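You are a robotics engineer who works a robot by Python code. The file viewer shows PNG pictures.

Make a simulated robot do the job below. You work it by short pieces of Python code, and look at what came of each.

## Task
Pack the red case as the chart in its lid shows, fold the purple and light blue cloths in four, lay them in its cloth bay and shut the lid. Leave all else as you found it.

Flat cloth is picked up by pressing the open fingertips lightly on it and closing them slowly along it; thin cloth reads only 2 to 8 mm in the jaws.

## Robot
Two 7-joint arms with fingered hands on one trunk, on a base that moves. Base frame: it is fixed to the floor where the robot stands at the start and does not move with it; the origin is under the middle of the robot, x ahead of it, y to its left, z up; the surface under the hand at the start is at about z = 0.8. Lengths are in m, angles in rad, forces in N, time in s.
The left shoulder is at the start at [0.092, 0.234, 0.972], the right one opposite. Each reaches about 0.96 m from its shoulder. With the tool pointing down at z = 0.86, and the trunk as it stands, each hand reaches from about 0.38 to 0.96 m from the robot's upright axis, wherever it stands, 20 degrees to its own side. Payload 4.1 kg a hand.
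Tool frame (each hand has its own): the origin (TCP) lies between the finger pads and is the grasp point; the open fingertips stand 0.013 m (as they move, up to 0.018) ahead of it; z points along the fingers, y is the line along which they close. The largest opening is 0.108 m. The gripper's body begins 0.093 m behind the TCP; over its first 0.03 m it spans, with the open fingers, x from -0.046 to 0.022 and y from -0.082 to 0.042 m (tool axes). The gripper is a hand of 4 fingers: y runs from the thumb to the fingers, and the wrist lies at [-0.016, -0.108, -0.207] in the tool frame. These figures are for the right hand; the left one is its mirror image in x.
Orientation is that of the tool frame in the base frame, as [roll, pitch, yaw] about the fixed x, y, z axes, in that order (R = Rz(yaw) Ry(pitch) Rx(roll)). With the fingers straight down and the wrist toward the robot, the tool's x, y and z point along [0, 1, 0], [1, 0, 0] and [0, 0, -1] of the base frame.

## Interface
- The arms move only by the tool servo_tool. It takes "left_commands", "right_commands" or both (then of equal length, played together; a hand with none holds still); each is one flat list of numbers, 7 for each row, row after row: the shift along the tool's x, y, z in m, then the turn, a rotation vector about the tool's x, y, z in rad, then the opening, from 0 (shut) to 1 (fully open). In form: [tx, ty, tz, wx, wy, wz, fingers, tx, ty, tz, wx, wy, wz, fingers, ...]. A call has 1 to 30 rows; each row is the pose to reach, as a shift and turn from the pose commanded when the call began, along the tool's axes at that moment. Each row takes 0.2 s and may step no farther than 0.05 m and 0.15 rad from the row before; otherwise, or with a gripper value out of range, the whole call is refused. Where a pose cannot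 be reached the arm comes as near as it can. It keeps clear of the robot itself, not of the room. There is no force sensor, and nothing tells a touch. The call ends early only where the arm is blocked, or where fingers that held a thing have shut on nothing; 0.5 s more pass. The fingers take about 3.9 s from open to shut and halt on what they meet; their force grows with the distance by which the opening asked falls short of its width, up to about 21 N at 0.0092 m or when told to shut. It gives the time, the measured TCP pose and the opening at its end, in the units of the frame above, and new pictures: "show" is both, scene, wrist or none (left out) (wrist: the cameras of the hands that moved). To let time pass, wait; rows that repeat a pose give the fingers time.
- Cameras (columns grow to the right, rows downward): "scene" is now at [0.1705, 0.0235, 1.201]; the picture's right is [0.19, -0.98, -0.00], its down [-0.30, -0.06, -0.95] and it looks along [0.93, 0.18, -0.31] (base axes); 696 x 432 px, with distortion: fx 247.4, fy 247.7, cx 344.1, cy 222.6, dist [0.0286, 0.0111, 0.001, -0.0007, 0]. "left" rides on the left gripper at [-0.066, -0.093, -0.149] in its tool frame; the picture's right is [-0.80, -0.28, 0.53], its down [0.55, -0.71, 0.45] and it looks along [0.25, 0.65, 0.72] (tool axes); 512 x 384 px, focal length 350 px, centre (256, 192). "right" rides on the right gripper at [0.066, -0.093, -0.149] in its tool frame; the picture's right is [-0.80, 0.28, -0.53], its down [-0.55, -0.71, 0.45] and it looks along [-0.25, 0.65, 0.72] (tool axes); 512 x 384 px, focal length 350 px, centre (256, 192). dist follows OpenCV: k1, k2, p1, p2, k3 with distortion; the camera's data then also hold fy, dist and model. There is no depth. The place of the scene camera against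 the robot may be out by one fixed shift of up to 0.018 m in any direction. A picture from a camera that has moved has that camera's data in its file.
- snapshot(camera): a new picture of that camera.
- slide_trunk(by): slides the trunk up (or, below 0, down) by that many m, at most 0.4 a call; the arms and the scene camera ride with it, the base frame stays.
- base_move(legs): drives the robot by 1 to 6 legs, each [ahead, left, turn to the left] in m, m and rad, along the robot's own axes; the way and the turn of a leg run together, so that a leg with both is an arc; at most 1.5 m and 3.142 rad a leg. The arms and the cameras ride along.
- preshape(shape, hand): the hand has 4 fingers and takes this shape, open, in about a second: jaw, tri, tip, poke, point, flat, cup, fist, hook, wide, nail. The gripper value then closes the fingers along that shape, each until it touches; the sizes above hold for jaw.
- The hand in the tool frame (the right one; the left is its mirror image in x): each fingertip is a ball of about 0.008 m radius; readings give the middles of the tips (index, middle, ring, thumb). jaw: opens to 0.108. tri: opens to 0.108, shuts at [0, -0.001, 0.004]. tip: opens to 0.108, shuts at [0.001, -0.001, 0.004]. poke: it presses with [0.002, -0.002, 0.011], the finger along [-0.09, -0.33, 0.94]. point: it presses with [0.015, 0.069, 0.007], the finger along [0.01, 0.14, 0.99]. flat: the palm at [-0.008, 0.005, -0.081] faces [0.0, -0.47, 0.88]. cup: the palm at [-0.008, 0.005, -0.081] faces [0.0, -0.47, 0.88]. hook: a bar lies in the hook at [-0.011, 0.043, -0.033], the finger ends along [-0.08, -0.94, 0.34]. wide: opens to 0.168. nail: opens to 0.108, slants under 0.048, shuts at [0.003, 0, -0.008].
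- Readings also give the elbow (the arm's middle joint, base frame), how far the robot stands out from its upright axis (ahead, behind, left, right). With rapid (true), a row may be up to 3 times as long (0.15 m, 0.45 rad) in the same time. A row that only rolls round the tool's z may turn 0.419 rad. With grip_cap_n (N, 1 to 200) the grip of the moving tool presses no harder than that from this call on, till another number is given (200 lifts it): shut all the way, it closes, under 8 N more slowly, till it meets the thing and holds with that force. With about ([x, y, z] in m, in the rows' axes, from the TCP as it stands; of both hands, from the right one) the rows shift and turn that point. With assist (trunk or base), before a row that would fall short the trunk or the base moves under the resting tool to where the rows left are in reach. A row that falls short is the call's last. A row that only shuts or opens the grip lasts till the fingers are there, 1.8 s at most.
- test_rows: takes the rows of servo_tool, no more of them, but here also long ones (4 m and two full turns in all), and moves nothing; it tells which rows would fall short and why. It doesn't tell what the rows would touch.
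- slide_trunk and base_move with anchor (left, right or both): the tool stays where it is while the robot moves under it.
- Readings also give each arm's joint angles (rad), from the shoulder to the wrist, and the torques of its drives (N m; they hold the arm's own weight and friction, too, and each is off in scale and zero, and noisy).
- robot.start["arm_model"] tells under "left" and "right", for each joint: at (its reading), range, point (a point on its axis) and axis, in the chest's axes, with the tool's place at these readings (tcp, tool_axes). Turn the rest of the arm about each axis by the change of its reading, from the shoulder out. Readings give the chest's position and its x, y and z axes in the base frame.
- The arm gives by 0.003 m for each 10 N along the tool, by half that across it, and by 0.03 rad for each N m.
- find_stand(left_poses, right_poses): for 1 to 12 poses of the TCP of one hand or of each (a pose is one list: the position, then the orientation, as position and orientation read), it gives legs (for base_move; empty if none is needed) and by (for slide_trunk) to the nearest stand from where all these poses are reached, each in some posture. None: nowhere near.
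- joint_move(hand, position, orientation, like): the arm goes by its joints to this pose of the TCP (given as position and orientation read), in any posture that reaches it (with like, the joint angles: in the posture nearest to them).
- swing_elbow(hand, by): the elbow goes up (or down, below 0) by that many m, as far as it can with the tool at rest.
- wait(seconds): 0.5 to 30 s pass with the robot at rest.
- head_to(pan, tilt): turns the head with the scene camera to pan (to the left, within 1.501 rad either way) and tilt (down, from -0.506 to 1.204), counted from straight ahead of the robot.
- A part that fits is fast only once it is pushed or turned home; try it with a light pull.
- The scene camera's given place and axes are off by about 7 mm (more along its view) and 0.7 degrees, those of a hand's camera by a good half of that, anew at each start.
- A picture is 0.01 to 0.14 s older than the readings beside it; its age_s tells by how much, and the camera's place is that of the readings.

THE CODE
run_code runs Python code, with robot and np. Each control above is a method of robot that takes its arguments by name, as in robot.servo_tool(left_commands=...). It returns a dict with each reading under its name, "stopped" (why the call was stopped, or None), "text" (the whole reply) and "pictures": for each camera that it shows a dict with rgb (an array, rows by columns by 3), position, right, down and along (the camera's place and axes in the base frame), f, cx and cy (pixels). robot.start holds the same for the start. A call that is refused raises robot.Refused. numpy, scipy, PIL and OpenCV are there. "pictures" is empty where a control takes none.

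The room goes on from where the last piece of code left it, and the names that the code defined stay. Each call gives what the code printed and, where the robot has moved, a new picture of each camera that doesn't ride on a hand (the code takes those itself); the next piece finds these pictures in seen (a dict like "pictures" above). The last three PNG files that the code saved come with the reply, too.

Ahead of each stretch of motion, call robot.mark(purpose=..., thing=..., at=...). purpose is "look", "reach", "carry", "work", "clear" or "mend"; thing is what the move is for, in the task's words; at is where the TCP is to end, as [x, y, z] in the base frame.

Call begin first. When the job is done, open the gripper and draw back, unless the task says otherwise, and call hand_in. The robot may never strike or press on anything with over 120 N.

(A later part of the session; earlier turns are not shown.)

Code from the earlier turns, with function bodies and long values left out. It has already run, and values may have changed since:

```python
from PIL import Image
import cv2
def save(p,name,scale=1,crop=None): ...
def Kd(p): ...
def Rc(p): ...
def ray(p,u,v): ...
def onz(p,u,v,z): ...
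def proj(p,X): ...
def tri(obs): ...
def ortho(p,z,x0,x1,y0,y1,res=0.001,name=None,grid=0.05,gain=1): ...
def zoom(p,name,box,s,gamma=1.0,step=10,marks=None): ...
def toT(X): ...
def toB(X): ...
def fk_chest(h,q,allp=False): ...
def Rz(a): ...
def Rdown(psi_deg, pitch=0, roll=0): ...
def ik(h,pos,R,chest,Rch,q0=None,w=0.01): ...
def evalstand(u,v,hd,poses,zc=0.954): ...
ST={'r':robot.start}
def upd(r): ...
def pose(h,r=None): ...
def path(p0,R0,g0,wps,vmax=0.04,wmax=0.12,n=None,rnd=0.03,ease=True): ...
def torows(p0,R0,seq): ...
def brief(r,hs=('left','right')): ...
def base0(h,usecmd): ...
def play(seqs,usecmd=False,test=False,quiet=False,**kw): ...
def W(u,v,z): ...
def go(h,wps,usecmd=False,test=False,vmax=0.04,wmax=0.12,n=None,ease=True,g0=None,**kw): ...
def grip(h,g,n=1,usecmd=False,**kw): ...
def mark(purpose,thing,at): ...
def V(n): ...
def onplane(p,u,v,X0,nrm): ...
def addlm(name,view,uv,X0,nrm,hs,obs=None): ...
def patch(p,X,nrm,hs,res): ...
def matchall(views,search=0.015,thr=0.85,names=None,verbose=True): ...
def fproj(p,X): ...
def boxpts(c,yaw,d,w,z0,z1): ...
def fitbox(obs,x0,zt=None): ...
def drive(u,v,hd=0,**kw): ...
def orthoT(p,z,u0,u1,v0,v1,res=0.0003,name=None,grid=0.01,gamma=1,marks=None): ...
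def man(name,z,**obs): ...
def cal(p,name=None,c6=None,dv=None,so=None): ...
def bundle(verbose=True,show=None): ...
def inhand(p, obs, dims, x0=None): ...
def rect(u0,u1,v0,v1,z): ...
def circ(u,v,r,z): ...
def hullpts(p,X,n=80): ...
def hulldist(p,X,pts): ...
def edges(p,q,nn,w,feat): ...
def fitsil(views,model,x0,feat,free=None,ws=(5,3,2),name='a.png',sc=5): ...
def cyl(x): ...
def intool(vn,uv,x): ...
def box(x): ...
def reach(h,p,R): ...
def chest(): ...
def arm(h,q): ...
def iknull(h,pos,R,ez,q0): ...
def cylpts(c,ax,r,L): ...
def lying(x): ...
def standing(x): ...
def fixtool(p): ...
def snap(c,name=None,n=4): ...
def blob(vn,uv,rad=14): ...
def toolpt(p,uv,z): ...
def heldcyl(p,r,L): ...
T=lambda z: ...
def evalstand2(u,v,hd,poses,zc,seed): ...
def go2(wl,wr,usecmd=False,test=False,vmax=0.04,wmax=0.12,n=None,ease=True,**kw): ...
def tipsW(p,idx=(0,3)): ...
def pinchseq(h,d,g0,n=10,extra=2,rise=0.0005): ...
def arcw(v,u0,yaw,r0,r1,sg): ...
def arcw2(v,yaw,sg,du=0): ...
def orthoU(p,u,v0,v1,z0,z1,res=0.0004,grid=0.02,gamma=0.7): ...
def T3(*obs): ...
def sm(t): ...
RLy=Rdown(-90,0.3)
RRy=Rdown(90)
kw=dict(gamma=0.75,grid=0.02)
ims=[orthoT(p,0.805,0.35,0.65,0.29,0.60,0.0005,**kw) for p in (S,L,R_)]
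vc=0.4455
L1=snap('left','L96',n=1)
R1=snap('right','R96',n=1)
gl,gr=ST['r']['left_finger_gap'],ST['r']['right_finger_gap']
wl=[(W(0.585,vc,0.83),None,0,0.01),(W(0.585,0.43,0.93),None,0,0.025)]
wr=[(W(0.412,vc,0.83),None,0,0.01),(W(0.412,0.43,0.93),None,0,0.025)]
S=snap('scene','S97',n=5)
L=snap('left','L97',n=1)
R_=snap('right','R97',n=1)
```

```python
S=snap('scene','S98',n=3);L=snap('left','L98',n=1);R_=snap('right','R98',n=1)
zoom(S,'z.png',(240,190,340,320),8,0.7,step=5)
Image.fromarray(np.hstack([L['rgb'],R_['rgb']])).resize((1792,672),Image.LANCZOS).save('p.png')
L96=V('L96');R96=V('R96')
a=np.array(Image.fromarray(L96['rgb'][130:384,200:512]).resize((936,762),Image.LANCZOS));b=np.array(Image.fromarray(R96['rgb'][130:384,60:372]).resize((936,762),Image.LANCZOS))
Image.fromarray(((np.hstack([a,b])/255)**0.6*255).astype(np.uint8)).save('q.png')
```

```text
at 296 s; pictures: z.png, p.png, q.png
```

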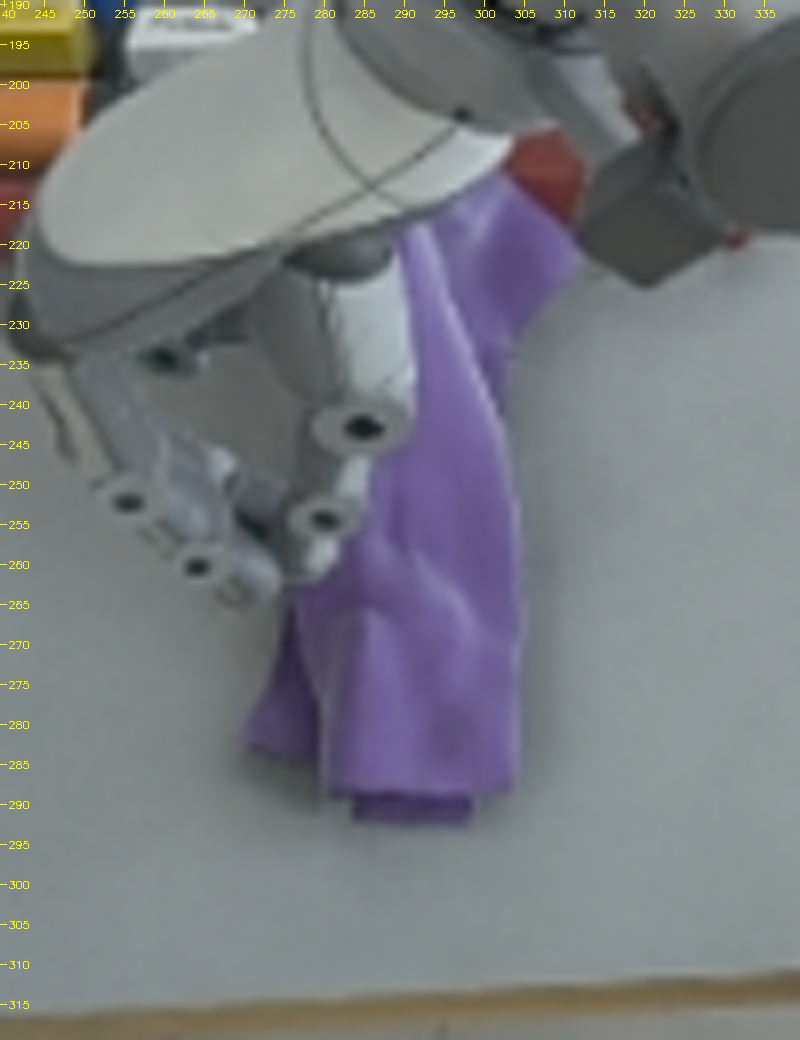

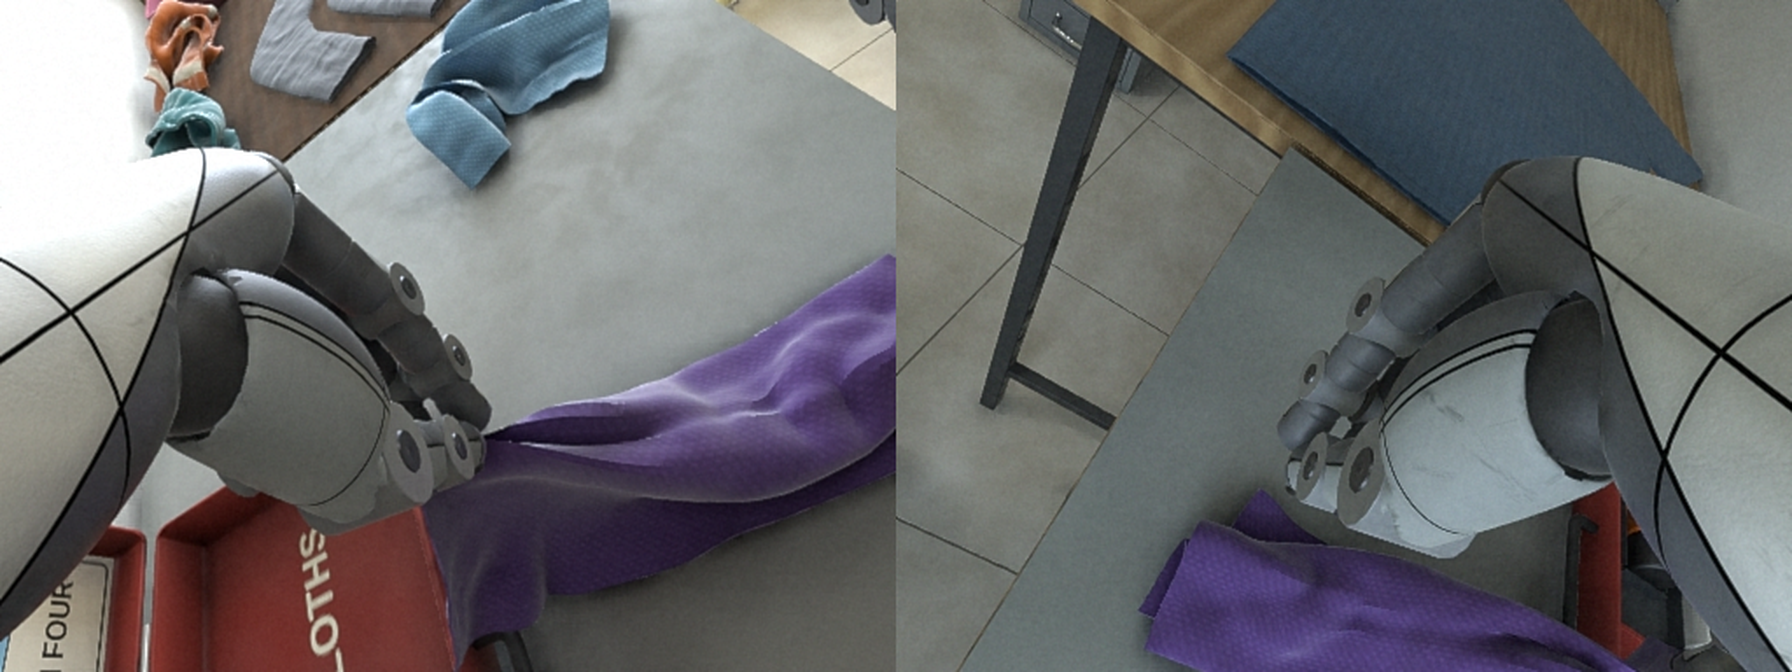

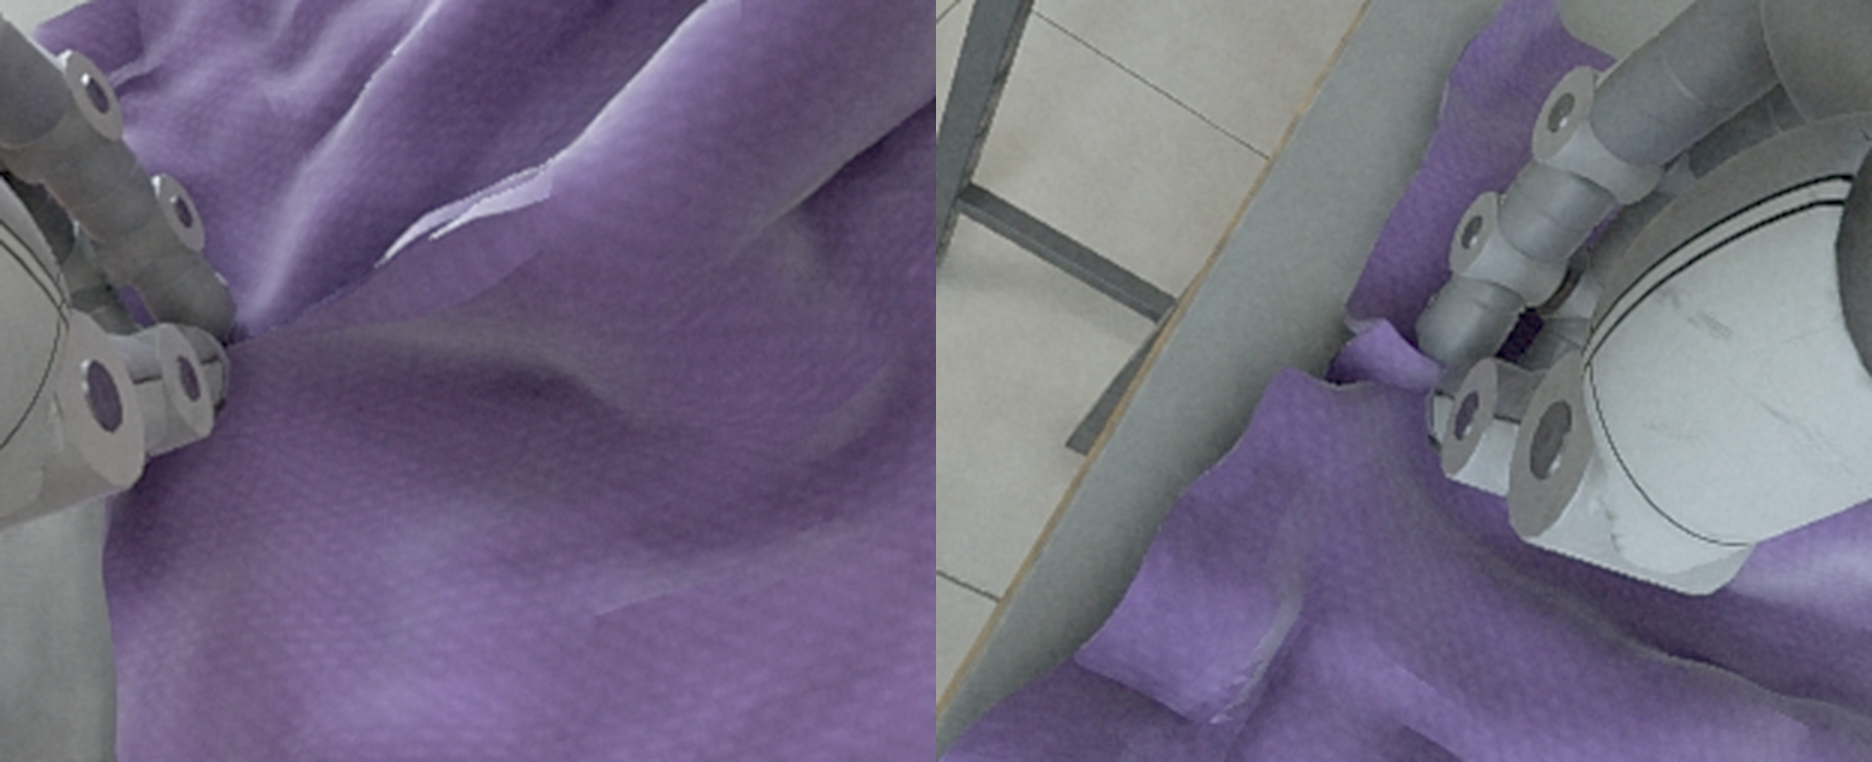

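```python
R_=snap('right','R98',n=3);S=snap('scene','S98',n=4)
zoom(R_,'r.png',(120,260,440,384),5,0.6)
def T3(*obs):
    X,e=tri(list(obs));print(np.round(toT(X),4),[list(k) for k in e]);return X
T3((S,280,289),(R_,173,297));T3((S,303.3,288.5),(R_,142,370));T3((S,298.5,292.5),(R_,138,349));T3((S,283.5,292.5),(R_,165,308));T3((S,270,283),(R_,208,279))
print(ST['r']['left_fingertips'])
```

```text
[0.4122 0.44   0.8112] [[np.float64(-0.8), np.float64(-0.3)], [np.float64(-1.8), np.float64(1.9)]]
[0.4179 0.3885 0.799 ] [[np.float64(-0.6), np.float64(-0.1)], [np.float64(-1.2), np.float64(2.1)]]
[0.4086 0.3993 0.7981] [[np.float64(-0.8), np.float64(-0.1)], [np.float64(-1.6), np.float64(2.4)]]
[0.4145 0.4358 0.7923] [[np.float64(-0.9), np.float64(-0.3)], [np.float64(-2.0), np.float64(2.3)]]
[0.433  0.4678 0.8077] [[np.float64(-1.2), np.float64(-0.8)], [np.float64(-3.2), np.float64(2.5)]]
[[-0.0096, 0.0079, 0.0027], [0.0101, 0.0083, 0.0026], [0.028, -0.0049, -0.0712], [-0.0019, -0.003, 0.0008]]
at 296 s; pictures: r.png
```

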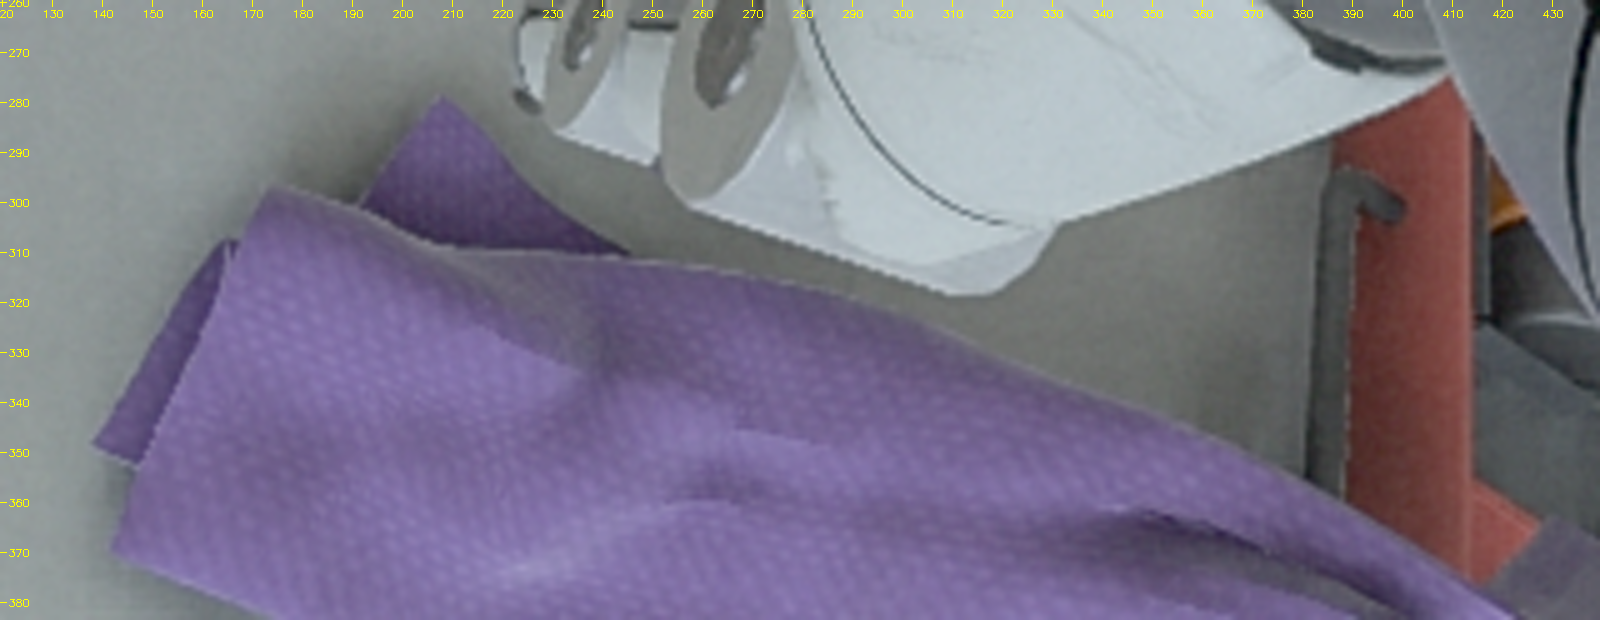

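```python
L=V('L98')
def online(p,px,zfun):
    o=toT(p['position']);d=toT(p['position']+ray(p,*px))-o
    ts=np.linspace(0.05,0.8,3000);X=o+ts[:,None]*d
    return np.round(X[np.argmin(abs(X[:,2]-zfun(X[:,0])))],4)
zf=lambda u:0.824+(u-0.405)*0.56
for px in [(173,297),(195,303),(210,309),(240,310),(270,314),(300,324),(340,340),(380,360)]: print('R',px,online(R_,px,zf))
for px in [(511,246),(480,266),(450,281),(420,287),(380,284)]: print('L left sil',px,online(L,px,zf),online(L,px,lambda u:zf(u)-0.012))
for px in [(507,145),(470,167),(430,193),(385,217),(340,229)]: print('L right sil',px,online(L,px,lambda u:zf(u)-0.03))
print(toT(L['position']),toT(R_['position']))
```

```text
R (173, 297) [0.4092 0.4362 0.8264]
R (195, 303) [0.4242 0.4369 0.8346]
R (210, 309) [0.4347 0.436  0.8405]
R (240, 310) [0.453  0.442  0.8508]
R (270, 314) [0.472  0.4458 0.8616]
R (300, 324) [0.4917 0.4453 0.8726]
R (340, 340) [0.5175 0.4428 0.887 ]
R (380, 360) [0.5422 0.4378 0.9009]
L left sil (511, 246) [0.4758 0.4688 0.8637] [0.4729 0.4649 0.85  ]
L left sil (480, 266) [0.4954 0.4737 0.8747] [0.4938 0.4701 0.8618]
L left sil (450, 281) [0.512  0.4761 0.884 ] [0.5114 0.4727 0.8715]
L left sil (420, 287) [0.5255 0.4743 0.8914] [0.5257 0.4708 0.8796]
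L left sil (380, 284) [0.5408 0.4669 0.9   ] [0.542  0.4629 0.8888]
L right sil (507, 145) [0.4143 0.3838 0.7992]
L right sil (470, 167) [0.4499 0.3944 0.8192]
L right sil (430, 193) [0.4858 0.4066 0.8393]
L right sil (385, 217) [0.5201 0.415  0.8585]
L right sil (340, 229) [0.5481 0.4142 0.8743]
[0.5217 0.5305 1.0794] [0.3494 0.3405 1.0792]
at 296 s; pictures: none, as the robot has not moved
```

```python
mark('mend','purple cloth',W(0.455,0.45,0.841))
Rc_=Rdown(90,-20)
wr=[(W(0.44,0.455,0.895),Rdown(90,-12),0.25,0.012),(W(0.455,0.456,0.866),Rc_,0.31,0.014),(W(0.455,0.450,0.841),Rc_,0.31,0.012)]
r=go('right',wr,usecmd=True,test=True)
if 'every row' in r['text']:
    go('right',wr,usecmd=True)
    S=snap('scene','S99',n=1);L=snap('left','L99',n=1);R_=snap('right','R99',n=1)
    zoom(S,'z.png',(220,190,340,320),7,0.7,step=5)
    Image.fromarray(((np.hstack([L['rgb'],R_['rgb']])/255)**0.7*255).astype(np.uint8)).resize((1792,672),Image.LANCZOS).save('p.png')
```

```text
11 rows: every row is in reach
right fingertips at the last pose, as now bent (base frame): [[0.596, 0.226, 0.835], [0.612, 0.216, 0.836], [0.633, 0.221, 0.905], [0.598, 0.214, 0.839]]
t 299.6 stopped None
  right T [0.4547 0.4489 0.8416] yaw 89.9 z [-0.001 -0.337 -0.942] gap 0.0332 q [1.765, 0.365, -1.721, 1.735, 1.679, -0.806, 0.106]
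at 300 s; pictures: scene, z.png, p.png
```

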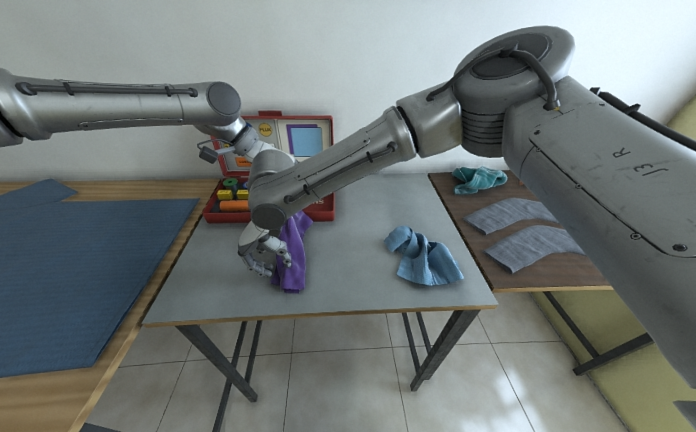

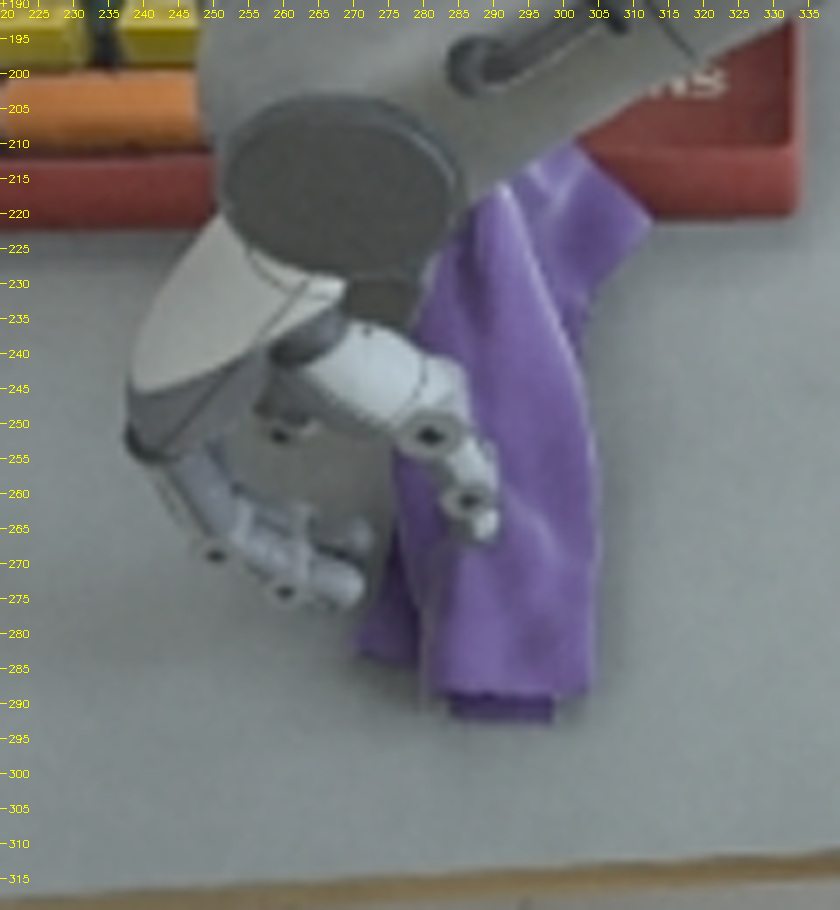

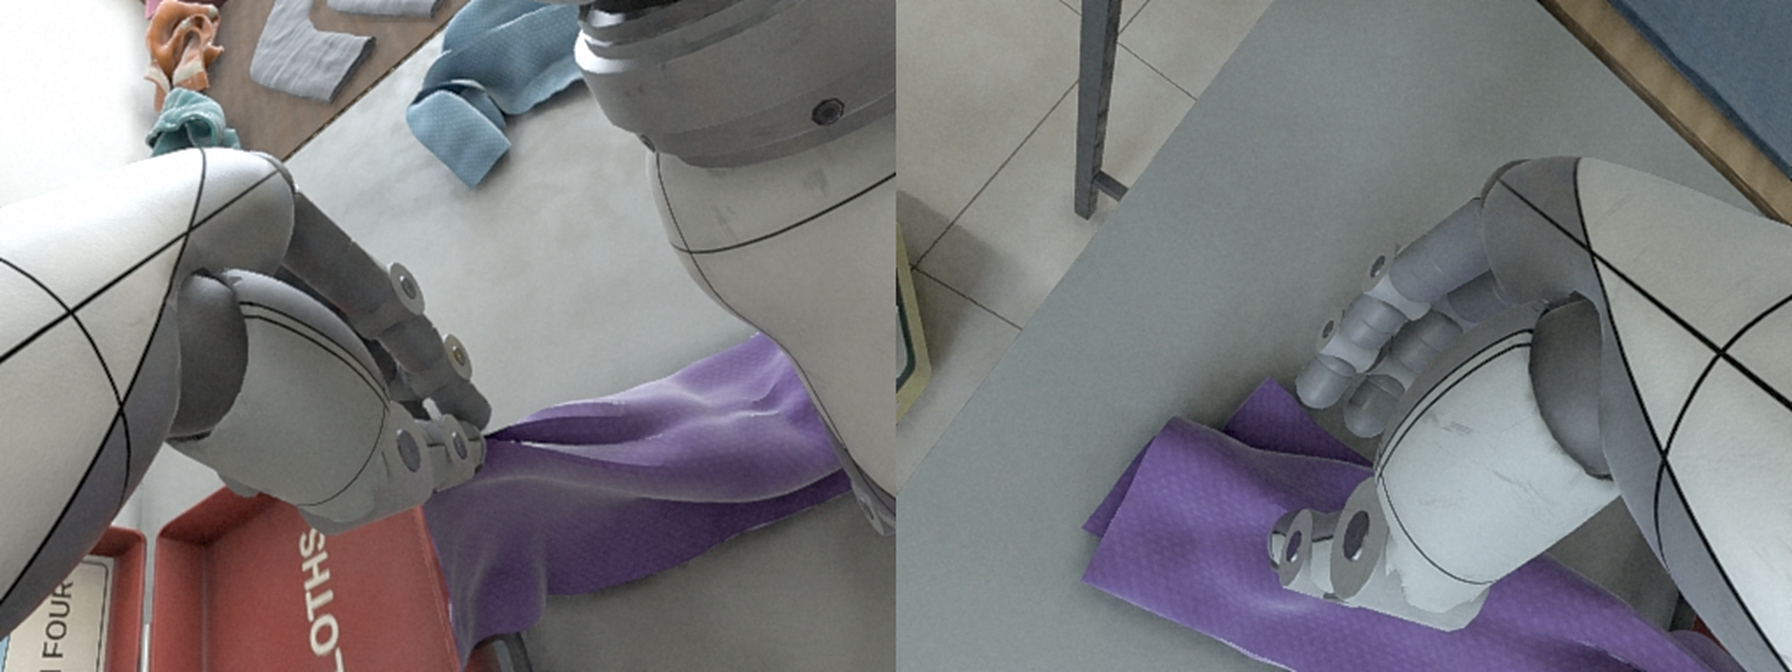

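```python
R99=snap('right','R99',n=4);R98=V('R98')
from scipy.ndimage import uniform_filter,gaussian_filter
def sweep(views,u0,u1,v0,v1,z0,z1,dz=0.001,res=0.0004,win=31):
    us=np.arange(u1,u0,-res);vs=np.arange(v1,v0,-res);U,Vv=np.meshgrid(us,vs,indexing='ij')
    zs=np.arange(z0,z1,dz);best=np.full(U.shape,-2.);bz=np.zeros(U.shape)
    gs=[p['rgb'].astype(np.float32).mean(2) for p in views]
    for z in zs:
        pts=toB(np.stack([U.ravel(),Vv.ravel(),np.full(U.size,z)],1));I=[]
        for p,g in zip(views,gs):
            Xc=(pts-p['position'])@Rc(p);K,d=Kd(p)
            uv=(Xc[:,:2]/Xc[:,2:]*[K[0,0],K[1,1]]+[K[0,2],K[1,2]]).astype(np.float32)
            im=cv2.remap(g,uv[:,0].reshape(U.shape),uv[:,1].reshape(U.shape),cv2.INTER_LINEAR)
            im=np.log(im+8);I.append(gaussian_filter(im,0.8)-gaussian_filter(im,8))
        a,b=I;n=uniform_filter(a*b,win)/np.sqrt(uniform_filter(a*a,win)*uniform_filter(b*b,win)+1e-12)
        m=n>best;best[m]=n[m];bz[m]=z
    return us,vs,bz,best
us,vs,bz,best=sweep([R98,R99],0.395,0.50,0.38,0.475,0.80,0.88)
print('      ',' '.join('%5.3f'%v for v in vs[::15]))
for i in range(0,len(us),20): print('%.3f '%us[i],' '.join(('%5.3f'%bz[i,j] if best[i,j]>0.5 else '  -  ') for j in range(0,len(vs),15)))
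T3((R98,173,297),(R99,156,239.4));T3((R98,142,370),(R99,106.9,330.9));T3((R98,208,279),(R99,213.7,215.4))
for px in [(178,251),(195,258),(215,260),(240,263),(270,267)]:
    # nearest point on the old silhouette rays
    best_=None
    for q in np.linspace(0,1,200):
        sx=np.interp(q,np.linspace(0,1,6),[173,195,210,240,270,300]);sy=np.interp(q,np.linspace(0,1,6),[297,303,309,310,314,324])
        X,e=tri([(R98,sx,sy),(R99,*px)]);ee=np.abs(e).sum()
        if best_ is None or ee<best_[0]: best_=(ee,X)
    print(px,np.round(toT(best_[1]),4),best_[0])
print([np.round(toT(t),4) for t in tipsW(R99,(0,1,3))])
```

```text
0.475 0.469 0.463 0.457 0.451 0.445 0.439 0.433 0.427 0.421 0.415 0.409 0.403 0.397 0.391 0.385
0.500  0.874 0.875 0.875 0.819 0.833 0.804   -     -   0.868 0.864 0.852 0.852 0.852 0.852 0.840   -  
0.492  0.874 0.877 0.878 0.878   -     -     -     -   0.868 0.863 0.854 0.852 0.852 0.852 0.852   -  
0.484  0.841   -   0.879 0.878   -     -     -     -     -   0.864 0.863 0.853 0.853 0.853 0.852 0.839
0.476    -   0.857 0.858 0.865 0.804   -     -     -     -   0.865 0.865 0.854 0.853 0.853 0.853 0.853
0.468  0.832   -   0.814 0.874 0.814 0.819 0.820   -     -     -     -   0.858 0.853 0.853 0.854 0.853
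0.460    -     -     -   0.814 0.814 0.815   -     -     -     -     -   0.817 0.856 0.854 0.854 0.854
0.452    -     -     -   0.813 0.813 0.813 0.823 0.822 0.810 0.810 0.819 0.818 0.862 0.854 0.854 0.854
0.444    -     -   0.804 0.808 0.813 0.813 0.815 0.825 0.823 0.819 0.817 0.815   -   0.857 0.855 0.855
0.436    -   0.800 0.802 0.808 0.814 0.814 0.814 0.822 0.821 0.818 0.814 0.813 0.813 0.867 0.855 0.855
0.428  0.800 0.805 0.806 0.810 0.815 0.815 0.815 0.821 0.820 0.817 0.813 0.812 0.812 0.812 0.857 0.855
0.420  0.807 0.825 0.826 0.825 0.814 0.814 0.814 0.820 0.819 0.817 0.813 0.811 0.811 0.808   -   0.856
0.412  0.809 0.809 0.844 0.871 0.803 0.812 0.814 0.812 0.813 0.814 0.812 0.808 0.806 0.804 0.807 0.812
0.404  0.801   -   0.840 0.815 0.800 0.807 0.819 0.812 0.804 0.803 0.801 0.801 0.802 0.803 0.808 0.808
0.396    -     -     -   0.852 0.864 0.801 0.835 0.835 0.835 0.833 0.834 0.828 0.830 0.820   -     -  
[0.4116 0.4398 0.8167] [[np.float64(0.1), np.float64(0.1)], [np.float64(-0.1), np.float64(-0.1)]]
[0.4163 0.3888 0.806 ] [[np.float64(-0.0), np.float64(-0.0)], [np.float64(0.0), np.float64(0.0)]]
[0.4338 0.4698 0.8107] [[np.float64(0.0), np.float64(0.0)], [np.float64(-0.0), np.float64(-0.0)]]
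(178, 251) [0.4233 0.439  0.8275] 0.1
(195, 258) [0.4329 0.4402 0.8284] 0.0
(215, 260) [0.4455 0.4461 0.8191] 0.0
(240, 263) [0.4587 0.4514 0.8221] 0.0
(270, 267) [0.4766 0.4585 0.8223] 0.4
[array([0.4454, 0.4706, 0.8297]), array([0.4634, 0.4708, 0.8299]), array([0.4565, 0.4254, 0.8466])]
at 300 s; pictures: none, as the robot has not moved
```

```python
S=snap('scene','S99',n=5);L=snap('left','L99',n=3)
zoom(S,'z.png',(255,205,320,300),11,0.7,step=5)
for px in [(278.5,275),(278,267),(276.5,260),(275.5,253),(277,245),(279,238)]:
    best_=None
    for q in np.linspace(-0.3,1,200):
        sx=np.interp(q,[-0.3,0,.25,.5,.75,1],[560,511,480,450,420,380]);sy=np.interp(q,[-0.3,0,.25,.5,.75,1],[205,246,266,281,287,284])
        X,e=tri([(V('L98'),sx,sy),(S,*px)]);ee=np.abs(e).sum()
        if best_ is None or ee<best_[0]: best_=(ee,X)
    print(px,np.round(toT(best_[1]),4),best_[0])
us,vs,bz,best=sweep([R98,V('L98')],0.43,0.56,0.385,0.475,0.81,0.92,win=35)
print('      ',' '.join('%5.3f'%v for v in vs[::15]))
for i in range(0,len(us),20): print('%.3f '%us[i],' '.join(('%5.3f'%bz[i,j] if best[i,j]>0.45 else '  -  ') for j in range(0,len(vs),15)))
```

```text
(278.5, 275) [0.4552 0.4499 0.8036] 0.1
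(278, 267) [0.4774 0.4538 0.8064] 0.1
(276.5, 260) [0.4907 0.4577 0.8174] 0.2
(275.5, 253) [0.5048 0.4605 0.8278] 0.1
(277, 245) [0.5245 0.4583 0.8357] 0.0
(279, 238) [0.5383 0.4533 0.8468] 0.0
       0.475 0.469 0.463 0.457 0.451 0.445 0.439 0.433 0.427 0.421 0.415 0.409 0.403 0.397 0.391
0.560  0.846 0.838 0.876 0.877 0.877 0.876 0.877   -     -   0.875   -     -     -     -     -  
0.552  0.858 0.836 0.836   -     -     -     -     -     -     -     -     -     -     -     -  
0.544  0.859 0.859 0.836   -     -     -     -   0.850   -     -   0.847   -     -     -     -  
0.536  0.828   -     -     -   0.882 0.876 0.877 0.848 0.847 0.847 0.844 0.876   -     -     -  
0.528  0.826 0.825   -     -     -     -   0.898 0.868 0.875 0.838   -   0.871   -     -     -  
0.520  0.835 0.834   -     -   0.896   -   0.896   -   0.829   -     -     -   0.856   -     -  
0.512  0.835 0.832   -     -     -     -     -     -     -     -     -     -   0.855   -     -  
0.504  0.831   -     -   0.820   -     -     -     -   0.863 0.860   -     -     -     -     -  
0.496  0.863 0.884   -     -     -   0.919 0.870 0.832 0.831 0.830   -   0.821   -     -     -  
0.488  0.820   -     -   0.864   -   0.833 0.833 0.832 0.830 0.829   -     -   0.813 0.837   -  
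0.480  0.838 0.833   -     -     -   0.875 0.895 0.831 0.829 0.856 0.878 0.810 0.810 0.811 0.911
0.472  0.838 0.842   -     -   0.818 0.823   -   0.871 0.856 0.854 0.821 0.810 0.810 0.810 0.826
0.464  0.901   -   0.853   -     -     -     -   0.830 0.830 0.831   -   0.811 0.810   -   0.823
0.456    -     -   0.812 0.827   -     -     -     -   0.829 0.823 0.875 0.873   -     -     -  
0.448    -     -     -   0.822 0.843   -     -     -     -     -     -   0.874   -     -     -  
0.440    -     -     -     -   0.832 0.855   -     -     -     -     -   0.875 0.890 0.813   -  
0.432    -     -     -     -     -   0.845 0.866   -     -     -     -     -   0.889 0.812   -
at 300 s; pictures: z.png
```

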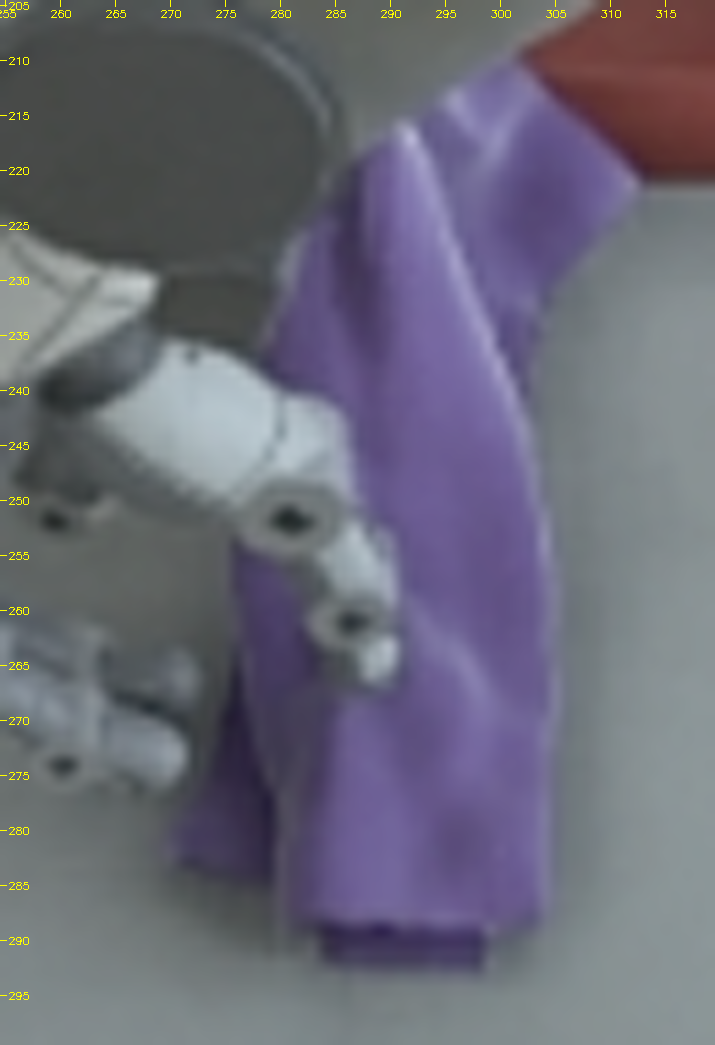

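```python
Rc_=Rdown(90,3)
go('right',[(W(0.461,0.440,0.84),Rc_,0.4,0.01),(W(0.461,0.4375,0.8232),Rc_,0.4,0.008)],usecmd=True)
R1=snap('right','R100',n=1)
play({'right':pinchseq('right',[0,0,0],0.4,8,2,rise=0.0)},usecmd=True,grip_cap_n=8)
S=snap('scene','S101',n=1);L=snap('left','L101',n=1);R_=snap('right','R101',n=1)
zoom(S,'z.png',(220,190,340,320),7,0.7,step=5)
Image.fromarray(((np.hstack([R1['rgb'][140:,60:380],R_['rgb'][140:,60:380]])/255)**0.6*255).astype(np.uint8)).resize((1920,732),Image.LANCZOS).save('p.png')
save(L,'l.png',2)
```

```text
t 301.4 stopped None
  right T [0.4617 0.4361 0.8231] yaw 90.0 z [ 0.003  0.056 -0.998] gap 0.0431 q [1.555, 0.576, -1.71, 1.892, 1.391, -0.44, 0.134]
t 304.4 stopped None
  right T [0.4617 0.4362 0.8234] yaw 90.0 z [ 0.003  0.056 -0.998] gap 0.0105 q [1.557, 0.576, -1.71, 1.892, 1.391, -0.442, 0.134]
at 304 s; pictures: scene, z.png, p.png, l.png
```

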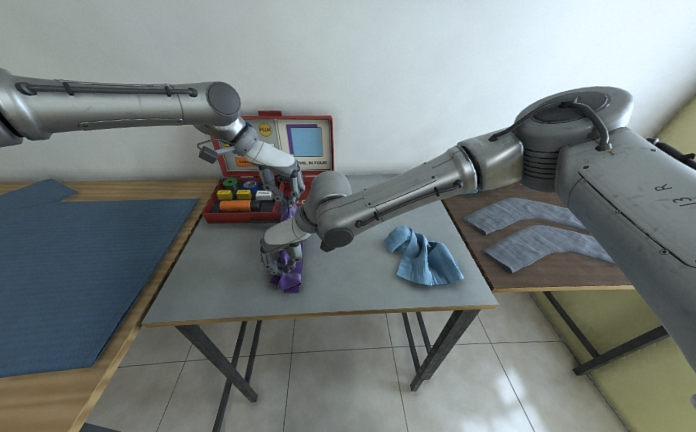

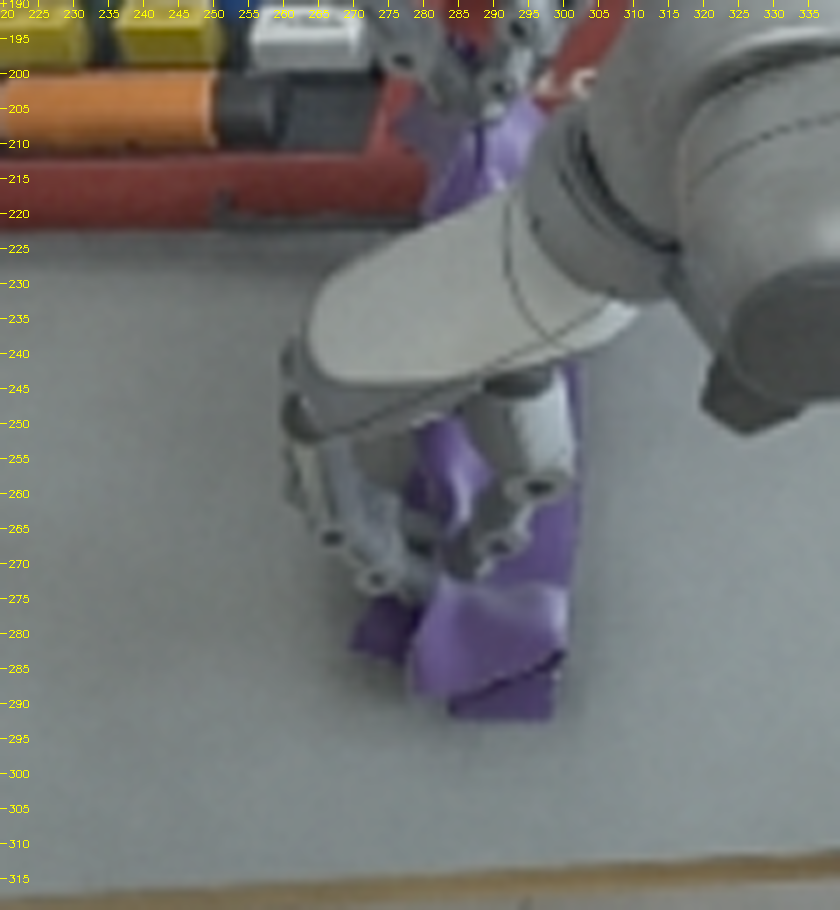

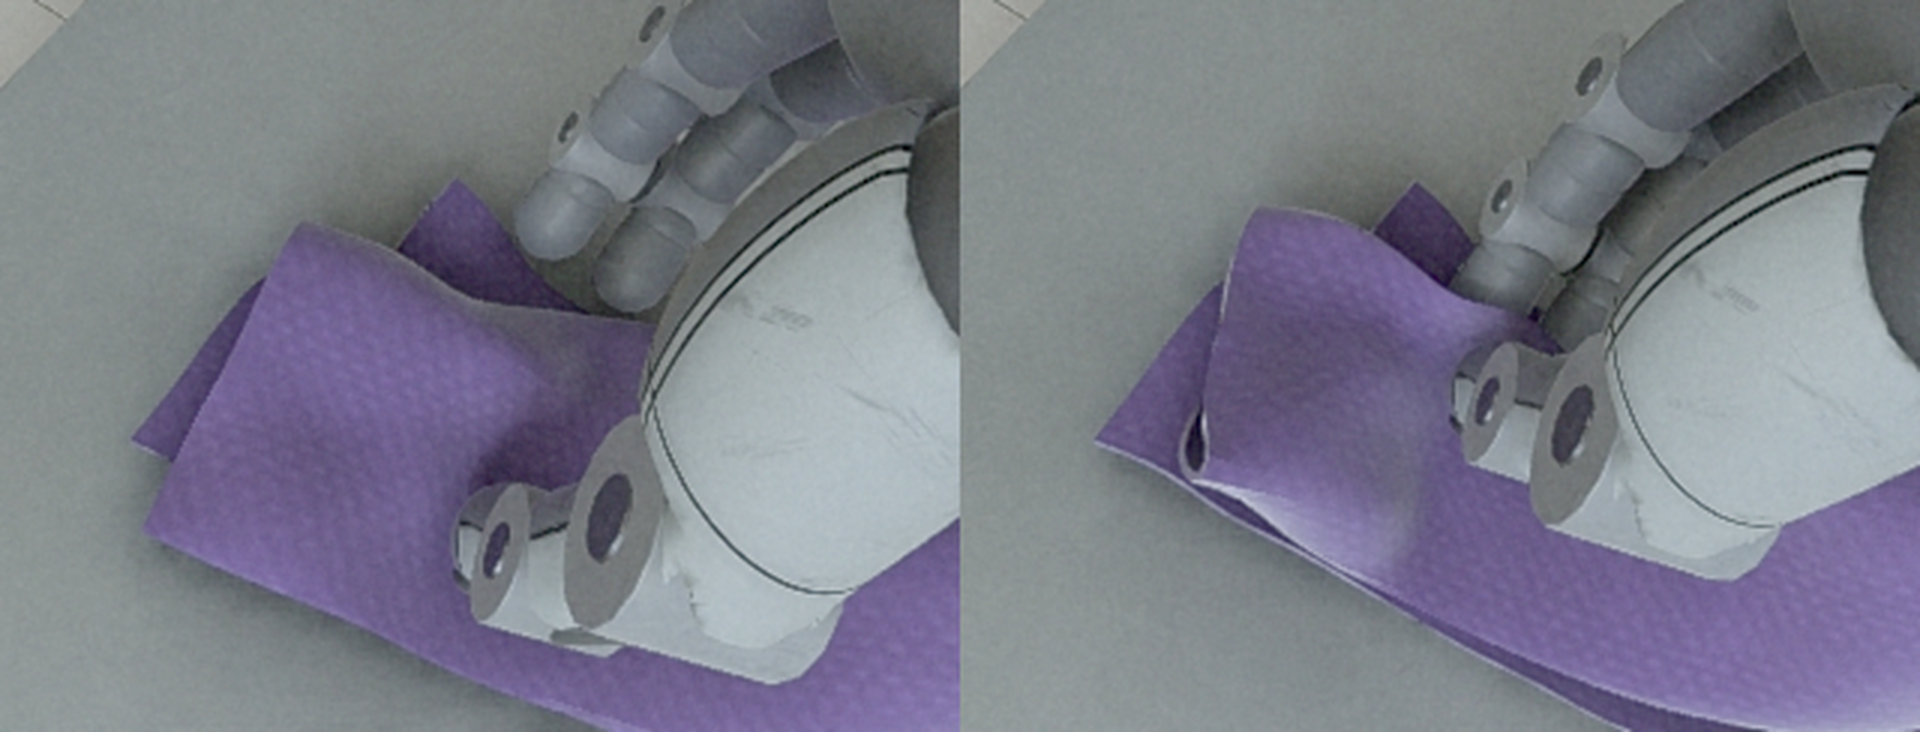

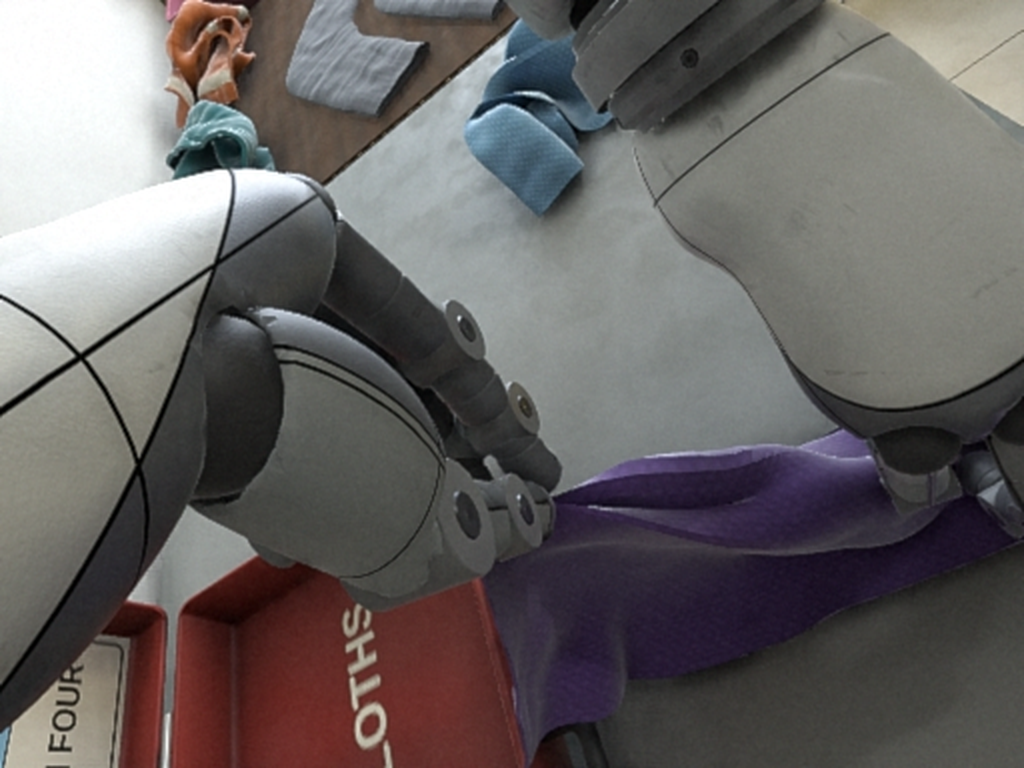

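```python
mark('work','purple cloth',W(0.505,0.585,0.826))
wl=[(W(0.585,0.428,0.933),None,0,0.004),(W(0.585,0.375,0.948),None,0,0.014)]
wr=[(W(0.459,0.436,0.84),None,0,0.012),(W(0.442,0.41,0.915),RRy,0,0.03),(W(0.432,0.375,0.95),RRy,0,0.03)]
r1=go2(wl,wr,usecmd=True,n=8,show='both')
P=[(0.485,0.906,0.04),(0.57,0.836,0.035),(0.588,0.826,0.015)]
r2=go2([(W(0.585,v,z),None,0,s) for v,z,s in P],[(W(0.432,v,z),None,0,s) for v,z,s in P],usecmd=True)
L=snap('left','L102',n=1);R_=snap('right','R102',n=1);S=snap('scene','S102',n=3)
pp_=r1['pictures']
Image.fromarray(((np.vstack([np.hstack([pp_['left']['rgb'],pp_['right']['rgb']]),np.hstack([L['rgb'],R_['rgb']])])/255)**0.75*255).astype(np.uint8)).resize((1536,1152),Image.LANCZOS).save('p.png')
zoom(pp_['scene'],'z0.png',(240,170,380,330),5,0.7)
zoom(S,'z.png',(170,170,330,330),6,0.7)
```

```text
t 306.4 stopped None
  left T [0.5861 0.375  0.9475] yaw -89.6 z [-0.003 -0.002 -1.   ] gap 0.0028 q [1.625, 0.874, -1.482, 1.606, 2.176, -0.892, -0.702]
  right T [0.4318 0.3734 0.9498] yaw 89.9 z [-0.004  0.006 -1.   ] gap 0.009 q [1.761, 0.82, -1.613, 2.131, 1.684, -0.579, 0.068]
t 309.7 stopped None
  left T [0.5852 0.5884 0.826 ] yaw -89.6 z [-0.003 -0.004 -1.   ] gap 0.0028 q [1.311, 1.098, -1.428, 1.478, 2.246, -0.997, -1.185]
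  right T [0.4325 0.5875 0.8262] yaw 89.9 z [-0.004  0.004 -1.   ] gap 0.0081 q [1.667, 0.197, -1.689, 1.606, 1.443, -0.503, 0.271]
at 310 s; pictures: scene, p.png, z0.png, z.png
```

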